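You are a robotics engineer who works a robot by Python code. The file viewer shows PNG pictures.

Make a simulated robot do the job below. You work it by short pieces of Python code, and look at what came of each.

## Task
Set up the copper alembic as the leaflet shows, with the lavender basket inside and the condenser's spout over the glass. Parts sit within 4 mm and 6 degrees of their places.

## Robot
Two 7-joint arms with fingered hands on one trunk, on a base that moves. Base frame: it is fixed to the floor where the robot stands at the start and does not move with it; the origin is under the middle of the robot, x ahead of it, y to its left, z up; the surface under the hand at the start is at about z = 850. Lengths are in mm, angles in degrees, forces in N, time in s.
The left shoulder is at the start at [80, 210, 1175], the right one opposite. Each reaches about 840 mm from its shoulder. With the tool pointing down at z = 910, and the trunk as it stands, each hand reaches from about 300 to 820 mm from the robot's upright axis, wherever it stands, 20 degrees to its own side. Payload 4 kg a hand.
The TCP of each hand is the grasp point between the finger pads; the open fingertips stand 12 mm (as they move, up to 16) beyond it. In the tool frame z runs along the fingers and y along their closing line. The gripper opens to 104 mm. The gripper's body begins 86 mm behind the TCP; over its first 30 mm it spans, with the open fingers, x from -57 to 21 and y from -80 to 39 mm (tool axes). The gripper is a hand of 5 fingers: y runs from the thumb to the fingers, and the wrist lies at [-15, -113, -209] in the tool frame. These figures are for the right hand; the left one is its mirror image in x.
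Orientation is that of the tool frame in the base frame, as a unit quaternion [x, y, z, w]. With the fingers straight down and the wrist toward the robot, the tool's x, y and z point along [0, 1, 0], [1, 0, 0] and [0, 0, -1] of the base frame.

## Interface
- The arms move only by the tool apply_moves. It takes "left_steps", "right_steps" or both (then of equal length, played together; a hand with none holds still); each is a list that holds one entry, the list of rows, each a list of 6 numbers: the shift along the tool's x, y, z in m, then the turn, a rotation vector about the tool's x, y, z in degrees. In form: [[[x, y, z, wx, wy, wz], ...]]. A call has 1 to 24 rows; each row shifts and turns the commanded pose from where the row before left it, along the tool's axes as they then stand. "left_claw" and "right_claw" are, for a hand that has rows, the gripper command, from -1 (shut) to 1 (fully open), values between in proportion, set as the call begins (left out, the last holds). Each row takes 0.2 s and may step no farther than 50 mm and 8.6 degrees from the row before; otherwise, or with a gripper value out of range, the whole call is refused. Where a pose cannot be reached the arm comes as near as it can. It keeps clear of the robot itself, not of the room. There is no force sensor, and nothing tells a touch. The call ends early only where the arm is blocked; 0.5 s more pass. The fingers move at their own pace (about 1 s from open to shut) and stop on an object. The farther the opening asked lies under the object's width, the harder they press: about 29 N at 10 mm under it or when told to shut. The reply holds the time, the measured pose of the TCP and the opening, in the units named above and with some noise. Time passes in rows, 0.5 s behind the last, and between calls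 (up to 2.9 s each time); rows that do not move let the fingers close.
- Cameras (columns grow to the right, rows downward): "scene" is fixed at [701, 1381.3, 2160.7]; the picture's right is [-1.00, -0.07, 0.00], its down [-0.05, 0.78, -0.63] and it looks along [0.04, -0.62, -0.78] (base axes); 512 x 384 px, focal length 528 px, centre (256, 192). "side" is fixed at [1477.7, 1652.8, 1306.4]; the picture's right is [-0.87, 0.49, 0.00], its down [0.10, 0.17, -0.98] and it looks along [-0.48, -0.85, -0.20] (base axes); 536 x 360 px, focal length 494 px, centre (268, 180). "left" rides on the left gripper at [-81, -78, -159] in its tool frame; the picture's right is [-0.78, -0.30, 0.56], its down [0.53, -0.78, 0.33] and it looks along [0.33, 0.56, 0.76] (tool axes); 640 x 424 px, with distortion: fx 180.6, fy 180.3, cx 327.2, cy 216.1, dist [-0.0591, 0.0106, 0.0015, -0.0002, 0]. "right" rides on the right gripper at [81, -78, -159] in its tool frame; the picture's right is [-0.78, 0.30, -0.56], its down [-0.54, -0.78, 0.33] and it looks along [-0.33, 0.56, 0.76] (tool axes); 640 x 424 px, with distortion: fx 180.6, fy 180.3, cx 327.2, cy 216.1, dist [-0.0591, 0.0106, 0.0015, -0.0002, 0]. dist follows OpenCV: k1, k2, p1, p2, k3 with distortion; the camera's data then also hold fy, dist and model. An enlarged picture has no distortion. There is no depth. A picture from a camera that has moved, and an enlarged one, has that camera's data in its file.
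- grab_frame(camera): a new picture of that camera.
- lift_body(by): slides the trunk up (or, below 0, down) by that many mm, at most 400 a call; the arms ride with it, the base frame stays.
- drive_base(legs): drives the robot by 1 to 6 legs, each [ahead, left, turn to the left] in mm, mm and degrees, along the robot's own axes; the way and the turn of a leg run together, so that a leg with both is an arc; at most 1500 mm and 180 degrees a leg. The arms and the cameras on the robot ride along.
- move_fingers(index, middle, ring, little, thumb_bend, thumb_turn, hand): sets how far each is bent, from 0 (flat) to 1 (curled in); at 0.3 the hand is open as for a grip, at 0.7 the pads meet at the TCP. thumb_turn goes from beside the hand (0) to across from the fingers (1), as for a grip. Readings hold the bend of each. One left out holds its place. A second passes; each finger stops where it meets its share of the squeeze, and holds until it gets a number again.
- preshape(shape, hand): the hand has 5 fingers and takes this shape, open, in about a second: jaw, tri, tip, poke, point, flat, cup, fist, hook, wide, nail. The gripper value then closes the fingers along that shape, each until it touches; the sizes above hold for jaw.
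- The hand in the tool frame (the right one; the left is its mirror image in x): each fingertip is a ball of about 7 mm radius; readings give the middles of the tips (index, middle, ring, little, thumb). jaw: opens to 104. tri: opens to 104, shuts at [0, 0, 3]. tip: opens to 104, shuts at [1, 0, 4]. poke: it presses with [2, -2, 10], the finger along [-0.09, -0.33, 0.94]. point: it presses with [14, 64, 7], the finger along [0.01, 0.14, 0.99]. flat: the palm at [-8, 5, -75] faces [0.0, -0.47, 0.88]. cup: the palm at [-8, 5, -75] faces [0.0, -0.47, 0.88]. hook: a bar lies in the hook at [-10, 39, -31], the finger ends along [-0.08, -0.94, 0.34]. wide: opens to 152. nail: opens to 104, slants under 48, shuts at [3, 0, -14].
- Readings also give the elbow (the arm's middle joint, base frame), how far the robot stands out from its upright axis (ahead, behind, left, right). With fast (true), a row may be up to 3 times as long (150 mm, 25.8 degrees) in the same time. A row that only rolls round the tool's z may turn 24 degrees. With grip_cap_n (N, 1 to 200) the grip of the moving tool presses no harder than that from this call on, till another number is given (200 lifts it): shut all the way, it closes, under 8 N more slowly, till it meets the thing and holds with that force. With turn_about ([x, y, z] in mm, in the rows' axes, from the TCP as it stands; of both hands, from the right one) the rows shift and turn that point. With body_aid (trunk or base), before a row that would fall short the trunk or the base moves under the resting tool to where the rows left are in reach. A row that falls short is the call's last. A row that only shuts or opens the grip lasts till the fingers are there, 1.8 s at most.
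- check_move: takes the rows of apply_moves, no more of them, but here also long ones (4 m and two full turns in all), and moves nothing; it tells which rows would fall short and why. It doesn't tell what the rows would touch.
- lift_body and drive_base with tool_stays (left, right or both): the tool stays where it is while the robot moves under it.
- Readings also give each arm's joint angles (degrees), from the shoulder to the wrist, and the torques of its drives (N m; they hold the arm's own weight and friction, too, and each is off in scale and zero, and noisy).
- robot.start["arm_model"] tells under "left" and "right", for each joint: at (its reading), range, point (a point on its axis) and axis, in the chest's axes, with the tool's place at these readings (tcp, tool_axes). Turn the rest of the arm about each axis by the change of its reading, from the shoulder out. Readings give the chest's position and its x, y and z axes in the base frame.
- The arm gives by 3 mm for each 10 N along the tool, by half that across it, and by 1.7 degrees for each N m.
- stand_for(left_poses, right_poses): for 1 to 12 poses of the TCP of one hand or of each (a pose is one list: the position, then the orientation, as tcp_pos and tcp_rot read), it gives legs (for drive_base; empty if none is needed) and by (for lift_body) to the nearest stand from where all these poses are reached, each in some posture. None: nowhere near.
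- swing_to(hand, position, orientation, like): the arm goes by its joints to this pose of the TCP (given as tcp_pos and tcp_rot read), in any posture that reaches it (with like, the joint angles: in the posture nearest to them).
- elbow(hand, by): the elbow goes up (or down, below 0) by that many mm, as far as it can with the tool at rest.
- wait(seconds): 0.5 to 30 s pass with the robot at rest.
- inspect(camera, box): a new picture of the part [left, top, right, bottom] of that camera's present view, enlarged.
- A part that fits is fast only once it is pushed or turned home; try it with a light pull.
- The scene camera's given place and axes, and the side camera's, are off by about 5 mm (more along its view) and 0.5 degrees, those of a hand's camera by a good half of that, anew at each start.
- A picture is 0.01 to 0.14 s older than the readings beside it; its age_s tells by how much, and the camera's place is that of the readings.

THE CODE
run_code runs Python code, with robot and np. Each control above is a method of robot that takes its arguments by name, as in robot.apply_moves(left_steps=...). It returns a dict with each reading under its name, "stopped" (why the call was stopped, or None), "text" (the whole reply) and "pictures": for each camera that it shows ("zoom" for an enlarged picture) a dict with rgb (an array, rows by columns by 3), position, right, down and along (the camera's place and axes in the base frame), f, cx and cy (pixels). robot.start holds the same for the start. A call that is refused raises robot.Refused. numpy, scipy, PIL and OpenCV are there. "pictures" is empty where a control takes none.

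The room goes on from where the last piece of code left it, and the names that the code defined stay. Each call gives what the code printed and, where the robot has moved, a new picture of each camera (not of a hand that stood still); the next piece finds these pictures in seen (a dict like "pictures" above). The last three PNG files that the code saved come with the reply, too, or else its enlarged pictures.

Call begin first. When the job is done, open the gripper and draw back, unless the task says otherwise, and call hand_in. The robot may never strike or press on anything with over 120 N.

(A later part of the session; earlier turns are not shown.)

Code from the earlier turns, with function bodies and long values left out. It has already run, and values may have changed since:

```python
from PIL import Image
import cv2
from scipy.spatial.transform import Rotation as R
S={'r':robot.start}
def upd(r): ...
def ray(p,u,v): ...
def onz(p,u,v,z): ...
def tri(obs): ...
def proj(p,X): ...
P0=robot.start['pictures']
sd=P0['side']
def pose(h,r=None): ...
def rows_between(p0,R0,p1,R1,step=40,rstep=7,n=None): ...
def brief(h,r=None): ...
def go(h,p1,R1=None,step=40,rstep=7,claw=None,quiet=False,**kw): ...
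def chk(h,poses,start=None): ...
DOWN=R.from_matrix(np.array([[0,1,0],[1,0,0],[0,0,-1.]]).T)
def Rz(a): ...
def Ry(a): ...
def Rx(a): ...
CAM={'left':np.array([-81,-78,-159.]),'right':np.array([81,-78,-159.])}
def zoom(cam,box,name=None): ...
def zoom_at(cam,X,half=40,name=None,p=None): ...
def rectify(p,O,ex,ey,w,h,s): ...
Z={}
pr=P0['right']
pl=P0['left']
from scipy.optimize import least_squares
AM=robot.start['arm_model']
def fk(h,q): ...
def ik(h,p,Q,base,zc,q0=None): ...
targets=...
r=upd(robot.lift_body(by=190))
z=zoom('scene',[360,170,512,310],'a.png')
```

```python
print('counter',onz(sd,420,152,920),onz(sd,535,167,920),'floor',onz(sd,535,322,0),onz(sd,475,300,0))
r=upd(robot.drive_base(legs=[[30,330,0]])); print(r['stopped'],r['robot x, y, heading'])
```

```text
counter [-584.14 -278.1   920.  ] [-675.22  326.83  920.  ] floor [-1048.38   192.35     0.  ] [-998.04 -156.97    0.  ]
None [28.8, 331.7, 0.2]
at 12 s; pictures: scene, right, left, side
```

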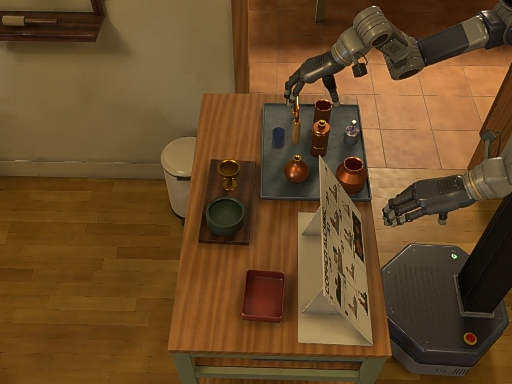

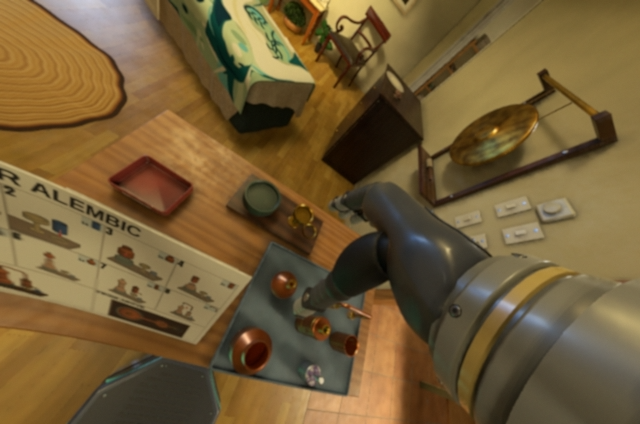

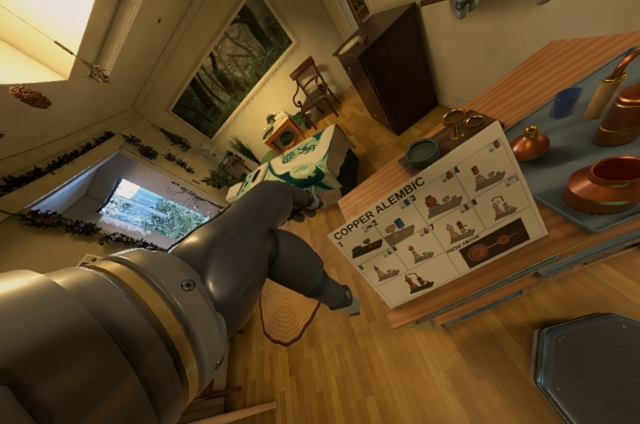

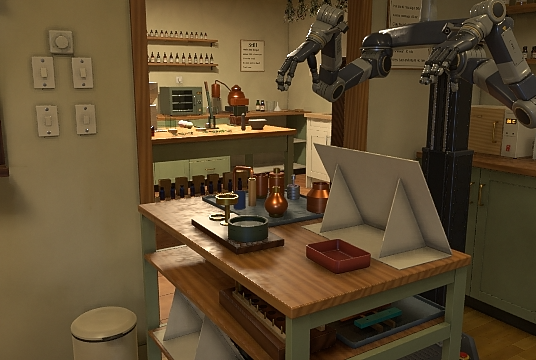

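```python
r=upd(robot.drive_base(legs=[[0,0,42]])); print(r['stopped'],r['robot x, y, heading'])
x,y,h=r['robot x, y, heading']
d=Rz(-h).apply([95-x,330-y,0])
r=upd(robot.drive_base(legs=[[float(d[0]),float(d[1]),0]])); print(r['text'])
```

```text
None [30.9, 329.6, 42.5]
t: 16.2
left_tcp_pos: [123.8, 895.1, 1292.9]
left_tcp_rot: [0.404, 0.911, 0.077, 0.032]
left_finger_gap: 103.6
left_shape: jaw
left_bend: [0.3, 0.3, 0.3, 0.3, 0.3, 0.97]
left_fingertips: [[-5.9, 57.9, 3.0], [11.3, 59.1, 3.9], [28.0, 60.0, -0.2], [42.8, 57.0, -18.6], [0.3, -58.6, 2.2]]
left_joint angles: [83.3, 66.1, -36.6, 115.4, 72.3, -100.9, 9.1]
left_joint torques: [0.98, 9.67, 3.43, 0.16, -0.15, 0.82, 0.01]
left_elbow: [-156.8, 751.5, 1230.6]
right_tcp_pos: [509.4, 782.0, 1279.0]
right_tcp_rot: [0.402, 0.916, -0.002, -0.001]
right_finger_gap: 103.7
right_shape: jaw
right_bend: [0.3, 0.3, 0.3, 0.3, 0.3, 0.97]
right_fingertips: [[5.9, 57.6, 3.1], [-10.9, 59.6, 4.3], [-27.6, 59.2, 0.2], [-42.7, 57.3, -19.5], [0.0, -58.8, 2.1]]
right_joint angles: [-16.2, 77.7, -28.4, 61.8, 9.7, -103.5, 36.4]
right_joint torques: [-0.7, 16.64, 1.04, 4.89, -0.46, 0.42, -0.02]
right_elbow: [452.1, 474.1, 1281.2]
trunk travel left (down, up): [-739.0, 101.0]
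robot x, y, heading: [89.1, 329.2, 42.6]
stands out: [686.0, 270.0, 543.0, 291.0]
chest position: [99.5, 336.5, 1365.5]
chest axes: [[0.736, 0.6769, -0.0053], [-0.6769, 0.7361, 0.0007], [0.0044, 0.0031, 1.0]]
at 16 s; pictures: scene, right, left, side
```

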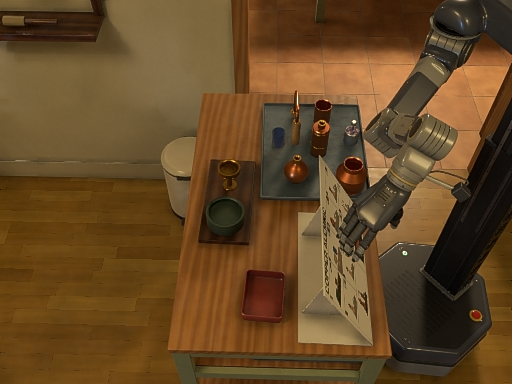

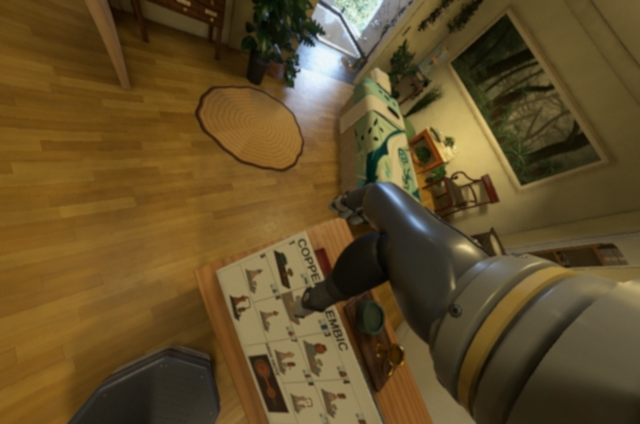

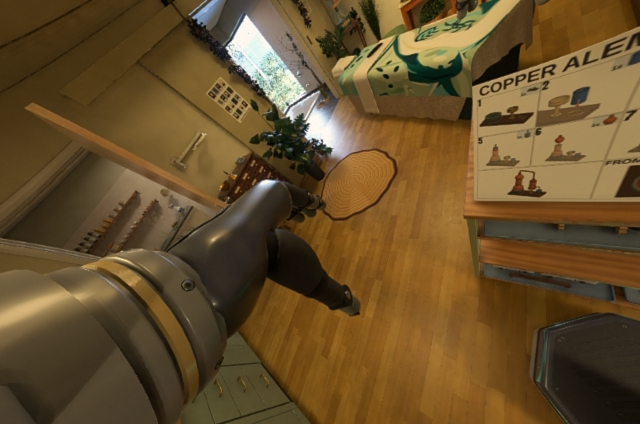

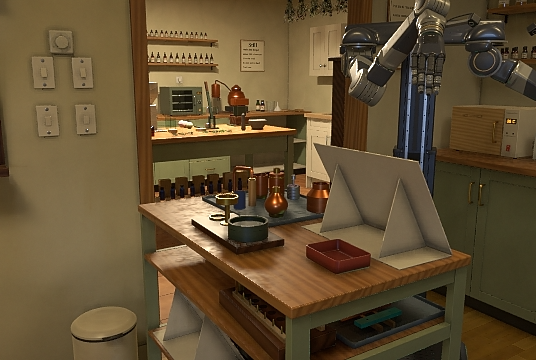

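```python
def segdist(a,b,X):
    t=np.clip((X-a)@(b-a)/((b-a)@(b-a)),0,1);return np.linalg.norm(X-a-t[:,None]*(b-a),axis=1).min()
LEAF=np.array([np.array([600,398,1115.])*(1-s)*(1-t)+np.array([591,821,1115.])*s*(1-t)+np.array([450,392,850.])*(1-s)*t+np.array([440,815,850.])*s*t for s in np.linspace(0,1,30) for t in np.linspace(0,1,20)])
def leafclear(h='right'):
    r=S['r'];p,Q=pose(h);sg=1 if h=='right' else -1
    w=p+Q.apply([-15*sg,-113,-209]);e=np.array(r[h+'_elbow'])
    print('elbow',e,'wrist',w,'forearm axis to leaflet',round(segdist(e,w,LEAF)),'hand axis',round(segdist(w,p,LEAF)),'cam',round(np.linalg.norm(LEAF-p-Q.apply(CAM[h]),axis=1).min()))
print(chk('right',[([700,500,1279],Rz(42)*DOWN),([850,330,1180],Rz(35)*DOWN)]))
go('right',[700,500,1279],Rz(42)*DOWN);leafclear()
go('right',[850,330,1180],Rz(35)*DOWN);leafclear()
```

```text
every row is in reach
right fingertips at the last pose, as now bent (base frame): [[890.0, 365.0, 1180.0], [900.0, 352.0, 1179.0], [910.0, 338.0, 1183.0], [917.0, 324.0, 1202.0], [797.0, 293.0, 1181.0]]
right t 19.1 pos [ 695.8  497.3 1284. ] rot [0.405, 0.914, 0.002, 0.0] gap 103.7 stopped None J [24.8, 64.7, -13.7, 91.1, 23.3, -115.3, 3.3]
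   err [-4.2 -2.7  5. ] 0.31
elbow [ 546.1  306.6 1218.1] wrist [ 621.83  409.52 1492.56] forearm axis to leaflet 148 hand axis 195 cam 328
right t 21.6 pos [ 849.7  329.9 1178.1] rot [0.464, 0.886, 0.0, -0.001] gap 103.7 stopped None J [45.2, 58.6, -8.7, 69.5, 25.2, -93.5, -21.1]
   err [-0.3 -0.1 -1.9] 0.3
elbow [ 540.8  216.  1190.2] wrist [ 765.73  253.02 1387.18] forearm axis to leaflet 205 hand axis 266 cam 267
at 22 s; pictures: scene, right, left, side
```

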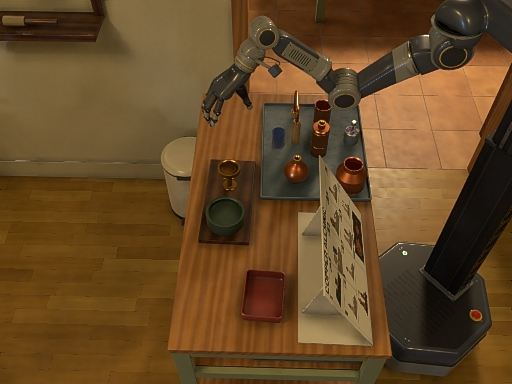

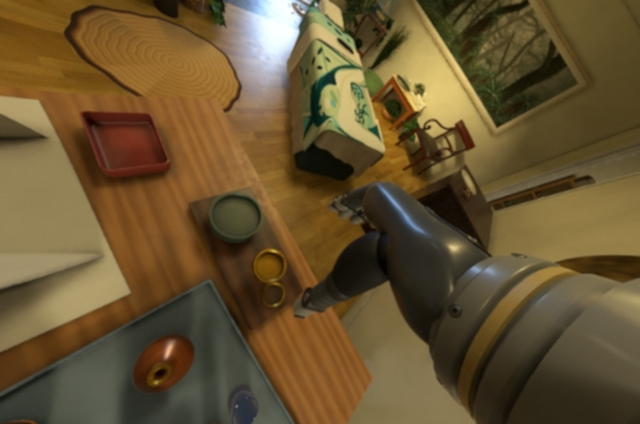

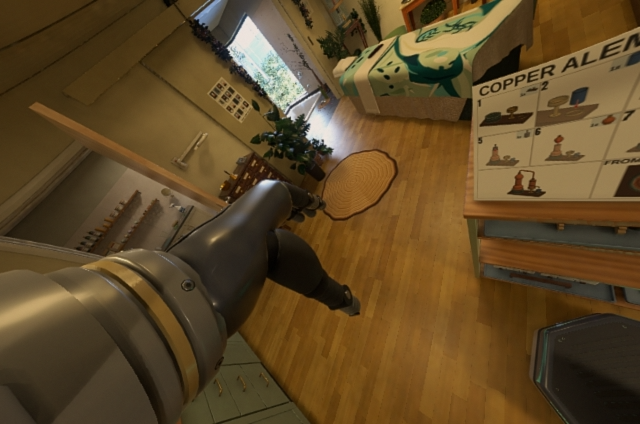

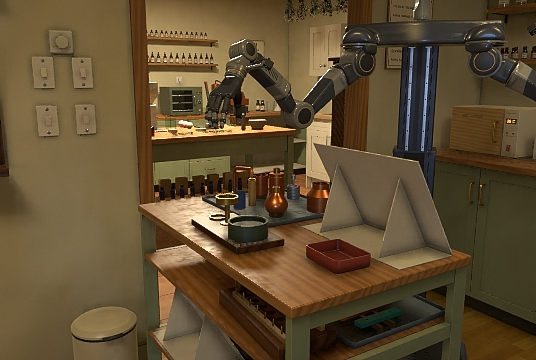

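```python
F={'heater':[863,466,920,57],'holder':[865,330,962,33],'ring':[866,262,884,27],'glass':[719,123,919,22],'cond':[584,153,996,12],'col':[572,13,947,27],'basket':[473,92,950,7.5],'onion':[657,271,958,12],'pot':[485,280,953,28]}
VIEWS=[]
def zoom_feat(cam,X,rad,p=None):
    p=p or robot.grab_frame(camera=cam)['pictures'][cam]
    H,W=p['rgb'].shape[:2]
    X=np.array(X,float)
    if (X-p['position'])@p['along']<0.35*np.linalg.norm(X-p['position']): return None
    a=np.linspace(0,2*np.pi,24)
    uv=proj(p,X+np.c_[np.cos(a),np.sin(a),0*a]*(rad+12))
    lo,hi=uv.min(0),uv.max(0);c=(lo+hi)/2
    if lo[0]<0 or lo[1]<0 or hi[0]>W or hi[1]>H: return None
    hh=max((hi[1]-lo[1])/2,(hi[0]-lo[0])/2*H/W,H/12);hw=hh*W/H
    c=np.clip(c,[hw,hh],[W-hw,H-hh])
    return zoom(cam,[c[0]-hw,c[1]-hh,c[0]+hw,c[1]+hh])
def survey(cam,names=None):
    p=robot.grab_frame(camera=cam)['pictures'][cam];v={'cam':cam,'full':p,'z':{}}
    for k in names or F:
        z=zoom_feat(cam,F[k][:3],F[k][3],p)
        if z is not None: v['z'][k]=z
    VIEWS.append(v);print(len(VIEWS)-1,cam,p['position'],list(v['z']))
survey('right');survey('scene');survey('side')
for P,Q in [([920,380,1090],Rz(20)*DOWN),([900,250,1090],Rz(60)*DOWN),([850,180,1100],Rz(-10)*DOWN),([760,80,1110],Rz(10)*DOWN)]:
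    t=chk('right',[(P,Q)]);print(t[:150])
    if t.startswith('every'):
        go('right',P,Q);leafclear();upd(robot.wait(seconds=0.7));survey('right')
Image.new('RGB',(8,8)).save('a.png')
```

```text
0 right [ 738.9  352.3 1337.4] ['heater', 'holder', 'ring', 'onion']
1 scene [ 701.  1381.3 2160.7] ['heater', 'holder', 'ring', 'glass', 'cond', 'col', 'basket', 'onion', 'pot']
2 side [1477.7 1652.8 1306.4] ['heater', 'holder', 'ring', 'glass', 'cond', 'col', 'basket', 'onion', 'pot']
every row is in reach
right fingertips at the last pose, as now bent (base frame): [[972.0, 404.0, 1087.0], [979.0, 389.0, 1087.0], [984.0, 373.0, 109
right t 23.0 pos [ 919.2  379.  1091.1] rot [0.573, 0.819, -0.001, 0.001] gap 103.7 stopped None J [36.8, 59.9, -10.5, 47.3, 13.4, -69.6, -6.4]
   err [-0.8 -1.   1.1] 0.17
elbow [ 542.   255.9 1197.7] wrist [ 818.08  326.76 1300.2 ] forearm axis to leaflet 164 hand axis 282 cam 257
3 right [ 817.5  428.2 1249.6] ['heater', 'holder', 'ring']
every row is in reach
right fingertips at the last pose, as now bent (base frame): [[924.0, 303.0, 1086.0], [939.0, 295.0, 1085.0], [954.0, 287.0, 109
right t 25.4 pos [ 901.3  248.7 1090. ] rot [0.257, 0.966, 0.001, 0.002] gap 103.7 stopped None J [53.0, 69.3, -4.9, 28.6, 39.1, -83.2, -67.9]
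   err [ 1.3 -1.3  0. ] 0.33
elbow [ 564.5  181.5 1239.8] wrist [ 857.25  143.   1298.71] forearm axis to leaflet 252 hand axis 337 cam 293
4 right [ 791.2  221.4 1248.9] ['heater', 'holder', 'ring']
every row is in reach
right fingertips at the last pose, as now bent (base frame): [[908.0, 175.0, 1097.0], [906.0, 158.0, 1096.0], [903.0, 141.0, 110
right t 28.4 pos [ 849.9  180.1 1100.9] rot [0.767, 0.641, 0.002, 0.002] gap 103.7 stopped None J [53.0, 44.5, -6.4, 77.2, 1.0, -84.3, 6.2]
   err [-0.1  0.1  0.9] 0.4
elbow [ 487.   193.6 1135.7] wrist [ 734.86  185.51 1309.25] forearm axis to leaflet 222 hand axis 302 cam 267
5 right [ 784.4  272.3 1260.1] ['holder', 'ring', 'glass']
every row is in reach
right fingertips at the last pose, as now bent (base frame): [[816.0, 95.0, 1107.0], [820.0, 78.0, 1106.0], [823.0, 62.0, 1110.0
right t 30.3 pos [ 759.7   77.7 1110.7] rot [0.641, 0.767, -0.001, 0.001] gap 103.7 stopped None J [70.5, 39.8, 0.3, 88.0, 21.8, -96.5, -29.8]
   err [-0.3 -2.3  0.7] 0.28
elbow [ 451.4  148.8 1119.2] wrist [ 651.11   43.46 1319.77] forearm axis to leaflet 281 hand axis 357 cam 305
6 right [ 668.2  145.9 1269.5] ['heater', 'holder', 'ring', 'glass', 'cond', 'onion']
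at 31 s; pictures: scene, right, side, a.png
```

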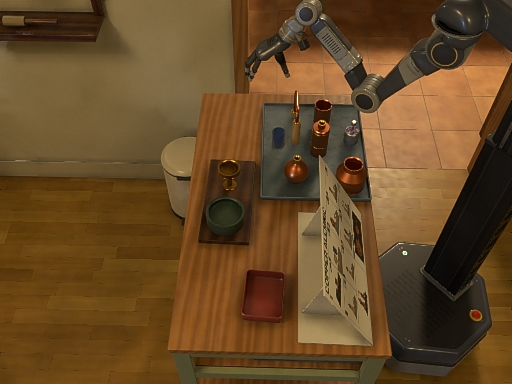

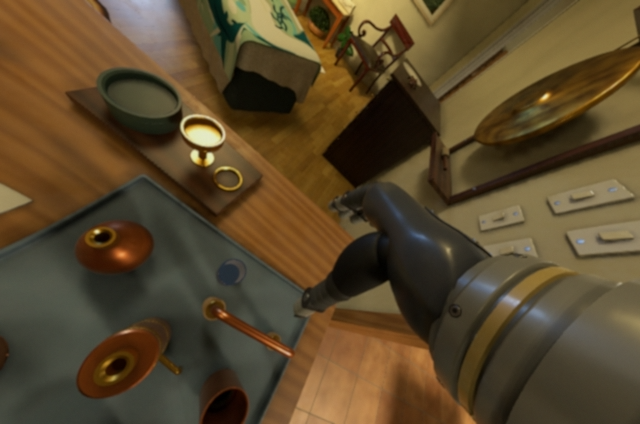

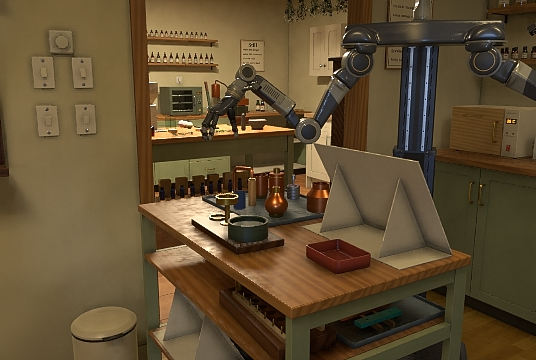

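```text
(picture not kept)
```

```python
r=upd(robot.elbow(hand='right',by=50));leafclear()
for P,Q in [([650,0,1100],Rz(15)*DOWN),([560,20,1090],Rz(-15)*Ry(8)*DOWN),([560,150,1100],Rz(0)*Ry(5)*DOWN),([600,220,1100],Rz(50)*Ry(-12)*DOWN),([660,120,1100],Rz(65)*Ry(-15)*DOWN)]:
    t=chk('right',[(P,Q)]);print(t[:250] if not t.startswith('every') else '')
    if t.startswith('every'):
        go('right',P,Q);leafclear();upd(robot.wait(seconds=0.7));survey('right')
```

```text
elbow [ 391.5   24.5 1167.7] wrist [ 652.29   44.19 1319.46] forearm axis to leaflet 393 hand axis 355 cam 305

right t 34.1 pos [ 649.9   -0.1 1099. ] rot [0.608, 0.794, -0.001, 0.001] gap 103.7 stopped None J [106.9, 35.8, -22.0, 95.2, 44.6, -101.0, -39.0]
   err [-0.1 -0.1 -1. ] 0.2
elbow [ 356.    85.3 1110.8] wrist [ 544.64  -43.46 1308.08] forearm axis to leaflet 375 hand axis 402 cam 372
7 right [ 552.2   58.4 1259.9] ['heater', 'holder', 'ring', 'glass', 'cond', 'col', 'basket', 'onion']

right t 36.3 pos [ 560.4   18.7 1090.5] rot [0.794, 0.605, -0.041, -0.055] gap 103.7 stopped None J [92.7, 21.2, -1.5, 117.3, 17.4, -112.5, -22.7]
   err [ 0.4 -1.3  0.5] 0.43
elbow [ 350.   163.3 1076.9] wrist [ 475.97   26.05 1312.97] forearm axis to leaflet 305 hand axis 379 cam 329
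8 right [ 526.9  111.8 1260.3] ['ring', 'glass', 'cond', 'col', 'basket', 'onion']

right t 38.4 pos [ 557.4  151.  1101.5] rot [0.706, 0.707, -0.027, -0.031] gap 103.7 stopped None J [81.0, 10.7, -8.5, 133.7, 18.8, -114.4, -17.2]
   err [-2.6  1.   1.5] 0.45
elbow [ 321.5  205.1 1063.9] wrist [ 461.93  134.65 1318.97] forearm axis to leaflet 288 hand axis 248 cam 250
9 right [ 492.1  231.5 1269. ] ['heater', 'holder', 'ring', 'glass', 'cond', 'col', 'basket', 'onion', 'pot']

right t 41.0 pos [ 601.1  220.7 1100.4] rot [0.338, 0.936, 0.096, 0.035] gap 103.7 stopped None J [80.5, 13.4, -5.9, 118.4, 54.4, -110.5, -52.0]
   err [1.1 0.7 0.4] 0.36
elbow [ 333.1  201.9 1066.4] wrist [ 514.62   93.43 1282.05] forearm axis to leaflet 284 hand axis 177 cam 277
10 right [ 469.4  190.  1241.4] ['heater', 'holder', 'ring', 'glass', 'cond', 'onion', 'pot']

right t 42.9 pos [ 661.6  120.5 1098.5] rot [0.215, 0.967, 0.132, 0.03] gap 103.7 stopped None J [90.6, 35.5, -10.2, 83.8, 66.2, -115.2, -72.2]
   err [ 1.6  0.5 -1.5] 0.57
elbow [ 397.   112.7 1110.9] wrist [ 605.08  -35.15 1269.54] forearm axis to leaflet 333 hand axis 285 cam 374
11 right [ 536.8   49.1 1232.1] ['heater', 'holder', 'ring', 'glass', 'cond', 'basket', 'onion', 'pot']
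at 44 s; pictures: scene, right, side, 160_zoom.png, 161_zoom.png, 162_zoom.png
```

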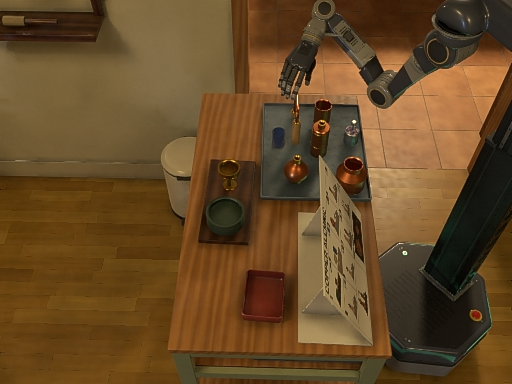

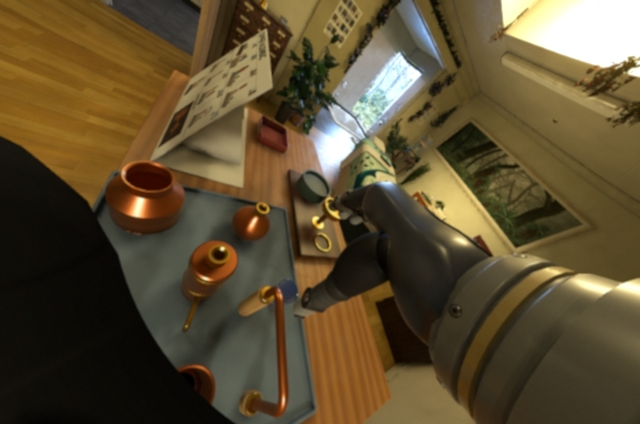

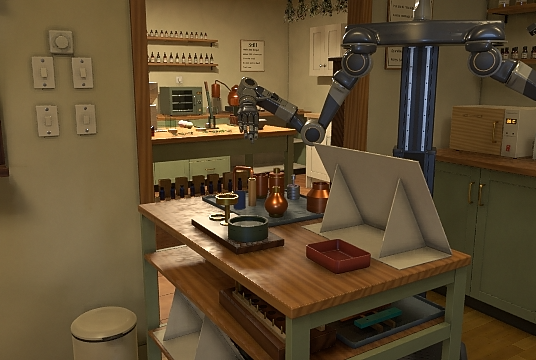

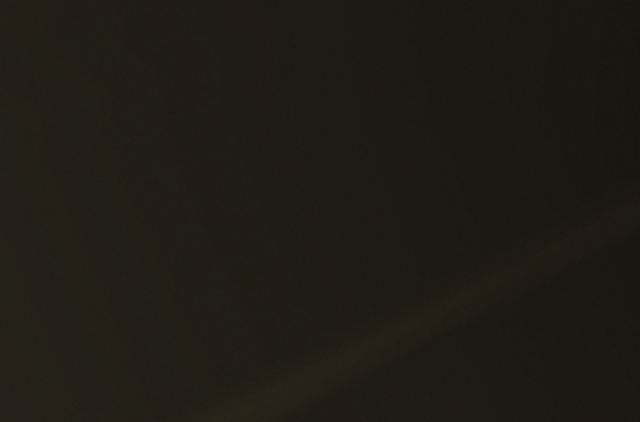

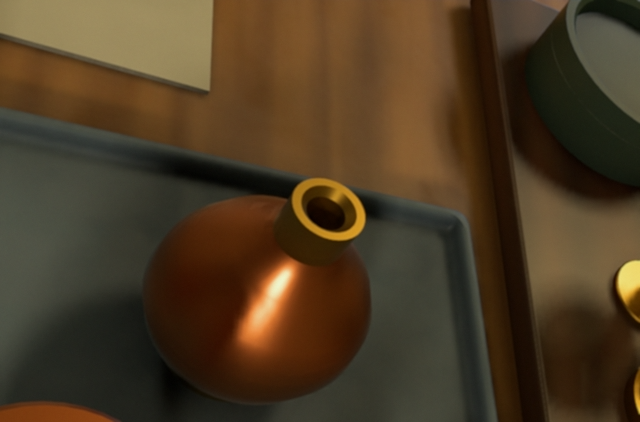

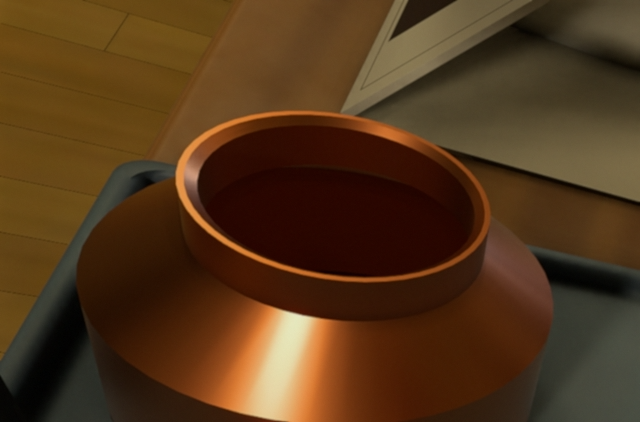

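```python
from scipy.ndimage import map_coordinates, gaussian_filter
from scipy.optimize import minimize
def fit_circle(z,X,rad,search=7,dr=2.5,s=5,arc=None):
    L=rad+search+dr+3
    im=rectify(z,[X[0]-L,X[1]+L,X[2]],[1,0,0],[0,-1,0],2*L,2*L,s)
    f=np.sqrt(im.astype(float)+4)
    gx=gaussian_filter(f,(1.5,1.5,0),order=(0,1,0));gy=gaussian_filter(f,(1.5,1.5,0),order=(1,0,0))
    a=np.linspace(0,2*np.pi,120,endpoint=False) if arc is None else np.radians(np.linspace(*arc,90))
    ca,sa=np.cos(a),-np.sin(a)
    def score(cx,cy,r,order=1):
        xs=(L+cx)*s+r*s*ca;ys=(L-cy)*s+r*s*sa
        if order==0:
            xi=np.round(xs).astype(int);yi=np.round(ys).astype(int);GX=gx[yi,xi];GY=gy[yi,xi]
        else:
            GX=np.stack([map_coordinates(gx[...,c],[ys,xs],order=1) for c in range(3)],-1);GY=np.stack([map_coordinates(gy[...,c],[ys,xs],order=1) for c in range(3)],-1)
        g=np.linalg.norm(GX*ca[:,None]+GY*sa[:,None],axis=-1);t=np.linalg.norm(-GX*sa[:,None]+GY*ca[:,None],axis=-1)
        return np.sqrt(np.maximum(g-t,0)+1e-6).mean()
    best=max(((score(cx,cy,r,0),cx,cy,r) for cx in np.arange(-search,search+.1,.5) for cy in np.arange(-search,search+.1,.5) for r in np.arange(rad-dr,rad+dr+.01,.5)))
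    o=minimize(lambda v:-score(*v),best[1:],method='Nelder-Mead',options={'initial_simplex':np.array(best[1:])+np.r_[np.zeros((1,3)),0.3*np.eye(3)],'xatol':.02,'fatol':1e-4})
    cx,cy,r=o.x
    im=im.copy()
    for t in np.linspace(0,2*np.pi,24,endpoint=False):
        cv2.circle(im,(int(round((L+cx+r*np.cos(t))*s)),int(round((L-cy+r*np.sin(t))*s))),max(1,int(L*s/110)),(0,255,0),-1)
    return np.array([X[0]+cx,X[1]+cy,X[2]]),r,-o.fun,im
def sheet(tiles,name,size=200,cols=8):
    rows=int(np.ceil(len(tiles)/cols));out=np.zeros((rows*size,cols*size,3),np.uint8)
    for i,(lab,im) in enumerate(tiles):
        t=cv2.resize(im,(size,size),interpolation=cv2.INTER_AREA);cv2.putText(t,lab,(2,14),0,0.45,(255,255,255),1)
        out[i//cols*size:(i//cols+1)*size,i%cols*size:(i%cols+1)*size]=t
    Image.fromarray(out).save(name)
import time;t0=time.time()
FIT={};tiles=[]
for k in ['heater','holder','ring']:
    for i,v in enumerate(VIEWS):
        if k in v['z'] and v['cam']=='right':
            c,r,sc_,im=fit_circle(v['z'][k],F[k][:3],F[k][3],search=6,dr=2.5);FIT[k,i]=(c,r,sc_);tiles.append((f'{k}{i} r{r:.1f}',im));print(k,i,c,round(r,2),round(sc_,2))
sheet(tiles,'a.png');print(time.time()-t0)
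```

```text
heater 0 [861.56 467.91 920.  ] 56.83 0.55
heater 3 [861.05 467.89 920.  ] 56.85 0.67
heater 4 [861.68 465.33 920.  ] 56.88 0.67
heater 6 [864.43 465.32 920.  ] 56.71 0.78
heater 7 [865.6 466.4 920. ] 57.21 0.73
heater 9 [865.34 465.45 920.  ] 57.32 0.81
heater 10 [863.88 466.75 920.  ] 57.42 0.68
heater 11 [863.95 465.24 920.  ] 57.2 0.59
holder 0 [861.46 333.19 962.  ] 33.91 0.81
holder 3 [861.13 333.35 962.  ] 33.77 0.64
holder 4 [861.8  330.51 962.  ] 33.96 1.24
holder 5 [863.52 331.29 962.  ] 33.97 1.15
holder 6 [864.25 330.75 962.  ] 34.0 1.5
holder 7 [865.53 330.93 962.  ] 34.4 1.36
holder 9 [865.06 330.15 962.  ] 34.28 1.07
holder 10 [863.38 331.86 962.  ] 34.88 0.39
holder 11 [863.12 329.58 962.  ] 34.18 0.68
ring 0 [861.49 265.53 884.  ] 27.96 0.73
ring 3 [861.34 265.83 884.  ] 28.0 0.47
ring 4 [861.88 262.69 884.  ] 28.01 0.96
ring 5 [863.99 263.42 884.  ] 28.05 0.88
ring 6 [864.63 263.2  884.  ] 28.05 1.19
ring 7 [865.19 262.9  884.  ] 24.95 1.18
ring 8 [864.77 261.   884.  ] 28.12 1.24
ring 9 [864.9  262.03 884.  ] 28.18 0.77
ring 10 [863.33 263.14 884.  ] 28.29 0.57
ring 11 [863.1  262.11 884.  ] 24.84 1.07
22.193091869354248
at 44 s; pictures: a.png
```

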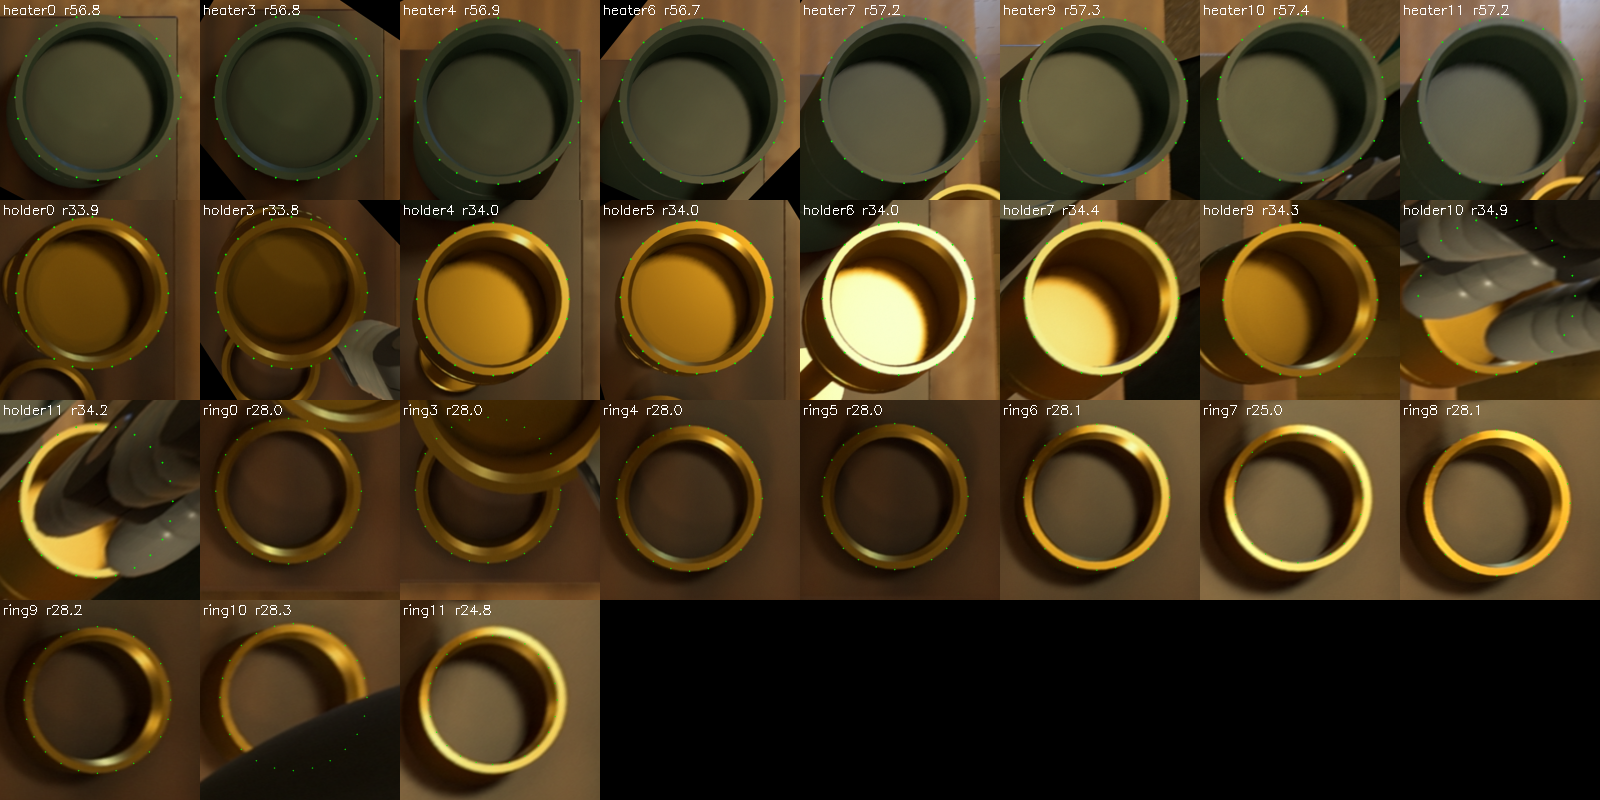

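```python
tiles=[]
for k in ['glass','cond','col','basket','onion','pot']:
    for i,v in enumerate(VIEWS):
        if k in v['z'] and v['cam']=='right':
            c,r,sc_,im=fit_circle(v['z'][k],F[k][:3],F[k][3],search=7,dr=1.5);FIT[k,i]=(c,r,sc_);tiles.append((f'{k}{i} r{r:.1f}',im));print(k,i,c,round(r,2),round(sc_,2))
sheet(tiles,'a.png')
```

```text
glass 5 [718.42 126.6  919.  ] 21.62 0.68
glass 6 [718.52 126.01 919.  ] 21.63 0.68
glass 7 [717.98 124.51 919.  ] 21.8 0.6
glass 8 [717.84 123.59 919.  ] 21.72 0.64
glass 9 [717.06 124.61 919.  ] 21.72 0.56
glass 10 [717.11 125.5  919.  ] 20.56 0.45
glass 11 [716.6  125.01 919.  ] 20.9 0.53
cond 6 [583.21 155.74 996.  ] 12.39 0.6
cond 7 [582.31 154.33 996.  ] 12.5 0.7
cond 8 [582.52 153.45 996.  ] 12.44 0.64
cond 9 [581.56 154.26 996.  ] 12.51 0.53
cond 10 [580.83 154.67 996.  ] 12.49 0.58
cond 11 [581.1  153.79 996.  ] 12.48 0.72
col 7 [570.62  15.67 947.  ] 25.65 1.09
col 8 [570.77  15.52 947.  ] 25.53 1.05
col 9 [567.43  19.73 947.  ] 28.67 0.23
basket 7 [471.29  93.37 950.  ] 7.94 0.87
basket 8 [471.91  93.06 950.  ] 7.93 0.77
basket 9 [469.98  94.76 950.  ] 7.9 0.76
basket 11 [465.89  96.44 950.  ] 6.46 0.07
onion 0 [654.86 277.46 958.  ] 12.39 0.58
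onion 6 [657.51 274.35 958.  ] 12.41 0.94
onion 7 [656.88 273.7  958.  ] 12.62 1.39
onion 8 [656.68 272.04 958.  ] 12.49 1.51
onion 9 [655.96 273.67 958.  ] 12.58 1.16
onion 10 [654.87 274.26 958.  ] 12.64 1.39
onion 11 [655.51 272.86 958.  ] 12.65 1.22
pot 9 [482.41 286.3  953.  ] 28.56 0.8
pot 10 [481.99 286.37 953.  ] 28.09 0.88
pot 11 [482.17 286.49 953.  ] 27.98 1.14
at 44 s; pictures: a.png
```

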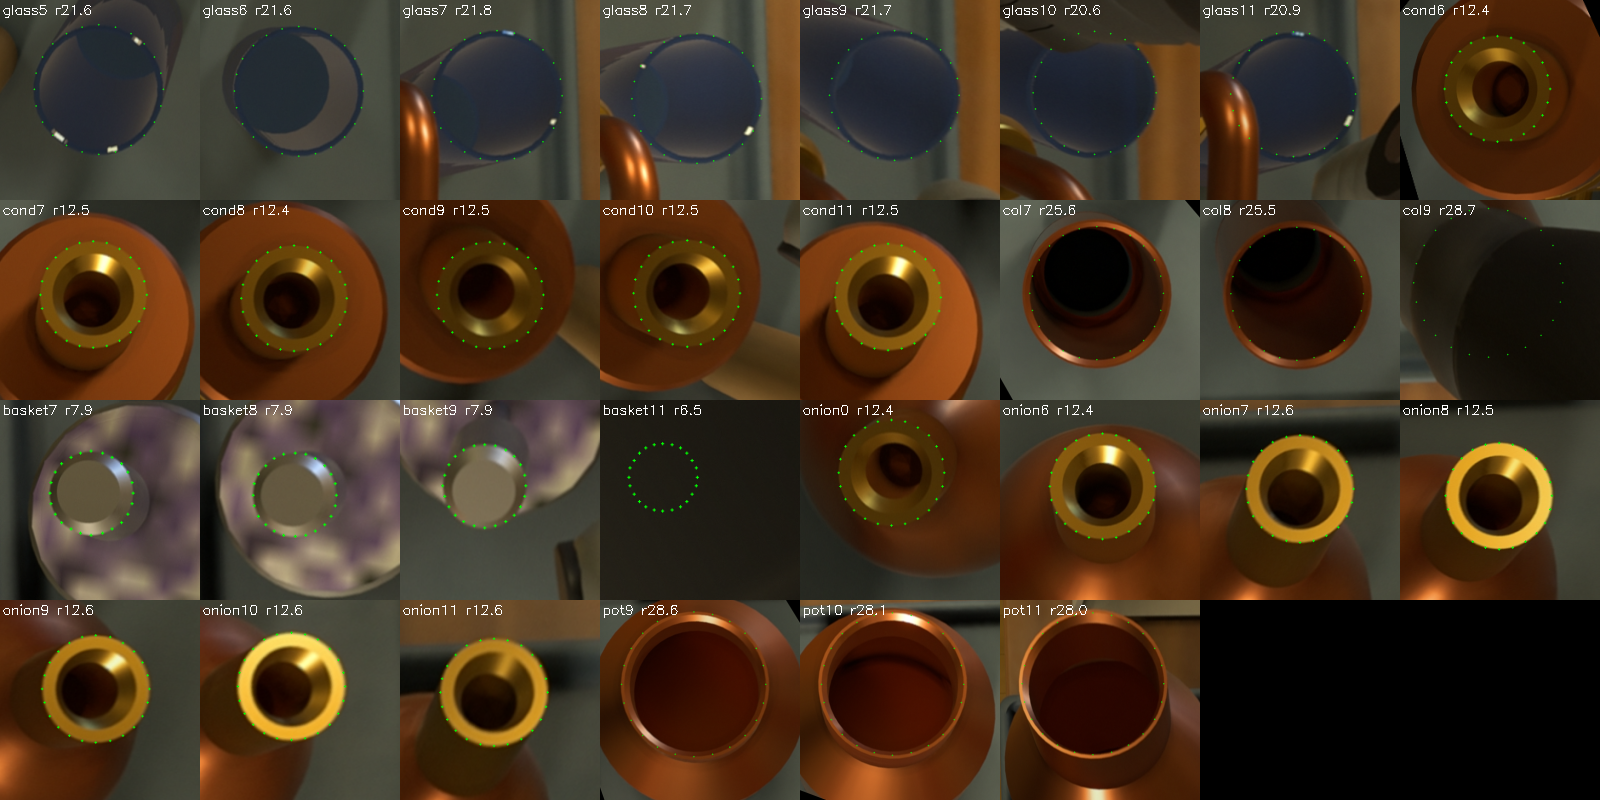

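```python
for k in [('col',9),('basket',11),('holder',10),('holder',11),('ring',10),('glass',10),('glass',11)]: FIT.pop(k,None)
F['pot']=[482,286,953,30];F['col']=[571,15.5,947,28.5]
for k in ['pot','col']:
    for i,v in enumerate(VIEWS):
        if (k,i) in FIT:
            c,r,sc_,im=fit_circle(v['z'][k],F[k][:3],F[k][3],search=3,dr=1);FIT[k,i]=(c,r,sc_);print(k,i,c,r)
def camM(p): 
    M=np.array([p['right'],p['down'],p['along']],float).T
    return M
def corr(p,d):
    M=camM(p);q=dict(p);q['position']=np.array(p['position'])+M@d[:3]
    M2=M@R.from_rotvec(np.radians(d[3:6])).as_matrix();q['right'],q['down'],q['along']=M2.T;return q
names=list(F)
def bundle(FIT,cams=('right',)):
    vi=sorted({i for k,i in FIT});nf=len(names)
    def unpack(x):
        X=x[:4*nf].reshape(nf,4);C=dict(zip(cams,x[4*nf:4*nf+6*len(cams)].reshape(-1,6)));V=dict(zip(vi,x[4*nf+6*len(cams):].reshape(-1,6)));return X,C,V
    def res(x,show=False):
        X,C,V=unpack(x);out=[]
        for (k,i),(c,r,s_) in FIT.items():
            z=VIEWS[i]['z'][k];cam=VIEWS[i]['cam'];q=corr(z,C[cam]+V[i])
            dc=np.linalg.solve(camM(z),c-z['position']);d=camM(q)@dc;d/=np.linalg.norm(d)
            Y=X[names.index(k)];w=Y[:3]-q['position'];e=w-d*(w@d)
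            er=r*np.linalg.norm(w)/np.linalg.norm(dc)-Y[3]
            out+=list(e/0.25)+[er/0.2 if abs(er)<1 or True else 0]
            if show: print(k,i,e,round(er,2))
        for cam in cams: out+=list(C[cam]/(np.array([3,3,3,.3,.3,.3]) if cam in('left','right') else np.array([5,5,10,.5,.5,.5])))
        for i in vi: out+=list(V[i]/(np.array([.3,.3,.3,.06,.06,.06]) if VIEWS[i]['cam'] in('left','right') else 1e-3))
        return np.array(out)
    x0=np.r_[np.array([F[k] for k in names],float).ravel(),np.zeros(6*len(cams)+6*len(vi))]
    s=least_squares(res,x0,loss='soft_l1')
    X,C,V=unpack(s.x);cov=np.linalg.inv(s.jac.T@s.jac);sd_=np.sqrt(np.diag(cov))
    for j,k in enumerate(names): print(k,X[j],sd_[4*j:4*j+4])
    for j,c in enumerate(cams): print(c,C[c],sd_[4*nf+6*j:4*nf+6*j+6])
    print('cost',s.cost,len(s.fun));return X,C,V,lambda:res(s.x,True)
X,C,V,show=bundle(FIT);show();print(V)
```

```text
pot 9 [482.92 285.71 953.  ] 29.249321962845997
pot 10 [482.   286.32 953.  ] 29.355881691735288
pot 11 [482.21 286.37 953.  ] 29.376242184117032
col 7 [570.67  15.43 947.  ] 28.60232841576127
col 8 [570.93  15.02 947.  ] 28.544918277979125
heater [861.43 465.78 921.07  57.06] [0.64 0.65 2.28 0.12]
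holder [862.66 330.88 963.15  34.1 ] [0.57 0.59 2.22 0.1 ]
ring [863.08 262.89 885.21  28.05] [0.59 0.62 2.2  0.09]
glass [718.12 124.   919.01  21.83] [0.57 0.6  2.22 0.1 ]
cond [581.96 152.83 997.43  12.51] [0.49 0.61 2.22 0.08]
col [571.41  13.03 945.88  28.89] [0.63 0.85 3.27 0.26]
basket [470.39  91.04 949.12   8.01] [0.58 0.68 2.4  0.12]
onion [655.62 273.14 958.38  12.61] [0.5  0.59 2.2  0.09]
pot [481.88 283.52 955.23  29.29] [0.5  0.71 2.34 0.14]
right [ 2.99 -0.41 -0.93  0.06 -0.26 -0.45] [1.75 0.76 1.49 0.08 0.08 0.07]
cost 50.86205542210473 266
heater 0 [-0.   -0.04 -0.01] -0.14
heater 3 [ 0.12 -0.13 -0.  ] -0.01
heater 4 [ 0.11 -0.03 -0.  ] -0.04
heater 6 [0.02 0.13 0.13] -0.2
heater 7 [-0.05 -0.   -0.05] 0.0
heater 9 [-0.14 -0.01 -0.16] 0.09
heater 10 [ 0.05 -0.02  0.04] 0.2
heater 11 [-0.12  0.11  0.02] 0.08
holder 0 [-0.03 -0.16 -0.  ] -0.09
holder 3 [ 0.02  0.04 -0.01] -0.16
holder 4 [-0.01  0.01  0.  ] -0.01
holder 5 [0.1  0.01 0.03] -0.01
holder 6 [0.05 0.05 0.06] 0.0
holder 7 [-0.11  0.07 -0.05] 0.22
holder 9 [-0.03 -0.05 -0.05] 0.08
ring 0 [ 0.02  0.04 -0.  ] -0.0
ring 3 [-0.03 -0.01  0.  ] 0.07
ring 4 [-0.07  0.28  0.02] 0.05
ring 5 [-0.06  0.01 -0.01] 0.06
ring 6 [ 0.   -0.02 -0.01] 0.06
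ring 7 [ 0.1  -0.08  0.04] -3.14
ring 8 [0.   0.02 0.01] 0.11
ring 9 [ 0.06 -0.06  0.05] 0.08
ring 11 [-0.02 -0.1  -0.08] -3.19
glass 5 [ 0.01  0.13 -0.06] -0.06
glass 6 [-0.12 -0.1  -0.01] -0.02
glass 7 [-0.05  0.   -0.02] 0.07
glass 8 [ 0.08 -0.04  0.04] 0.03
glass 9 [0.07 0.01 0.04] -0.02
cond 6 [-0.05 -0.16  0.01] -0.03
cond 7 [0.06 0.05 0.03] 0.01
cond 8 [0.1  0.07 0.03] -0.01
cond 9 [-0.04  0.01 -0.01] 0.02
cond 10 [-0.18 -0.   -0.08] 0.02
cond 11 [0.09 0.   0.02] -0.0
col 7 [ 0.04  0.02 -0.  ] 0.02
col 8 [-0.04 -0.02  0.  ] -0.02
basket 7 [ 0.11  0.06 -0.02] 0.01
basket 8 [-0.23 -0.09  0.05] 0.02
basket 9 [ 0.07  0.02 -0.01] -0.03
onion 0 [ 0.07 -0.04 -0.01] -0.13
onion 6 [-0.03 -0.04 -0.01] -0.1
onion 7 [-0.   -0.06 -0.04] 0.05
onion 8 [0.01 0.09 0.05] -0.02
onion 9 [0.01 0.04 0.01] 0.01
onion 10 [-0.03 -0.05 -0.03] 0.08
onion 11 [-0.03  0.05  0.03] 0.1
pot 9 [-0.01  0.    0.  ] -0.04
pot 10 [-0.04 -0.03 -0.01] 0.02
pot 11 [0.06 0.03 0.01] 0.02
{0: array([ 0.23,  0.26,  0.01, -0.05,  0.06, -0.05]), 3: array([ 0.18,  0.02,  0.1 , -0.  ,  0.06, -0.01]), 4: array([ 0.01, -0.34,  0.08,  0.08,  0.02,  0.05]), 5: array([-0.22, -0.11, -0.01,  0.01, -0.05,  0.06]), 6: array([ 0.27,  0.19, -0.54,  0.01, -0.02, -0.01]), 7: array([-0.1 , -0.09,  0.3 ,  0.  ,  0.02, -0.02]), 8: array([ 0.07, -0.04, -0.39,  0.01, -0.02,  0.01]), 9: array([-0.05,  0.01,  0.2 , -0.04,  0.02, -0.06]), 10: array([-0.28,  0.24, -0.13, -0.08, -0.03,  0.02]), 11: array([-0.06, -0.13,  0.05,  0.05, -0.06,  0.01])}
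at 44 s; pictures: none, as the robot has not moved
```

```python
for j,k in enumerate(names): F[k]=list(X[j])
FIT.pop(('ring',7));FIT.pop(('ring',11))
tiles=[]
for i in (1,):
    for k in names:
        if k=='ring': continue
        c,r,sc_,im=fit_circle(VIEWS[i]['z'][k],F[k][:3],F[k][3],search=11,dr=0.5);FIT[k,i]=(c,r,sc_);tiles.append((f'{k}{i} r{r:.1f}',im));print(k,i,c-F[k][:3],round(r-F[k][3],2),round(sc_,2))
sheet(tiles,'a.png')
def circ(X,r,n=48):
    a=np.linspace(0,2*np.pi,n,endpoint=False);return np.array(X[:3],float)+np.c_[np.cos(a),np.sin(a),0*a]*r
def overlay(p,pts,name=None,up=2,col=(0,255,0),rad=1):
    im=cv2.resize(p['rgb'],None,fx=up,fy=up,interpolation=cv2.INTER_CUBIC)
    for u,v in proj(p,np.vstack(pts)):
        if abs(u)<5000 and abs(v)<5000: cv2.circle(im,(int(round(((u+.5)*up-.5)*16)),int(round(((v+.5)*up-.5)*16))),rad*16,col,-1,cv2.LINE_AA,4)
    if name: Image.fromarray(im).save(name)
    return im
overlay(Z['sd_tray1'],[circ(F[k],F[k][3],24) for k in names],'b.png')
overlay(Z['sd_stand'],[circ(F[k],F[k][3],24) for k in names],'c.png');
```

```text
heater 1 [-5.84  3.25  0.  ] -0.47 0.67
holder 1 [-6.01  4.27  0.  ] -0.31 0.76
glass 1 [-5.1   4.63  0.  ] -0.15 0.64
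cond 1 [-4.23  5.28  0.  ] 0.01 1.23
col 1 [-4.86  3.89  0.  ] -0.64 0.98
basket 1 [-3.45  4.81  0.  ] -0.04 0.95
onion 1 [-4.71  4.36  0.  ] -0.14 1.0
pot 1 [-3.35  3.83  0.  ] -0.19 1.26
at 44 s; pictures: a.png, b.png, c.png
```

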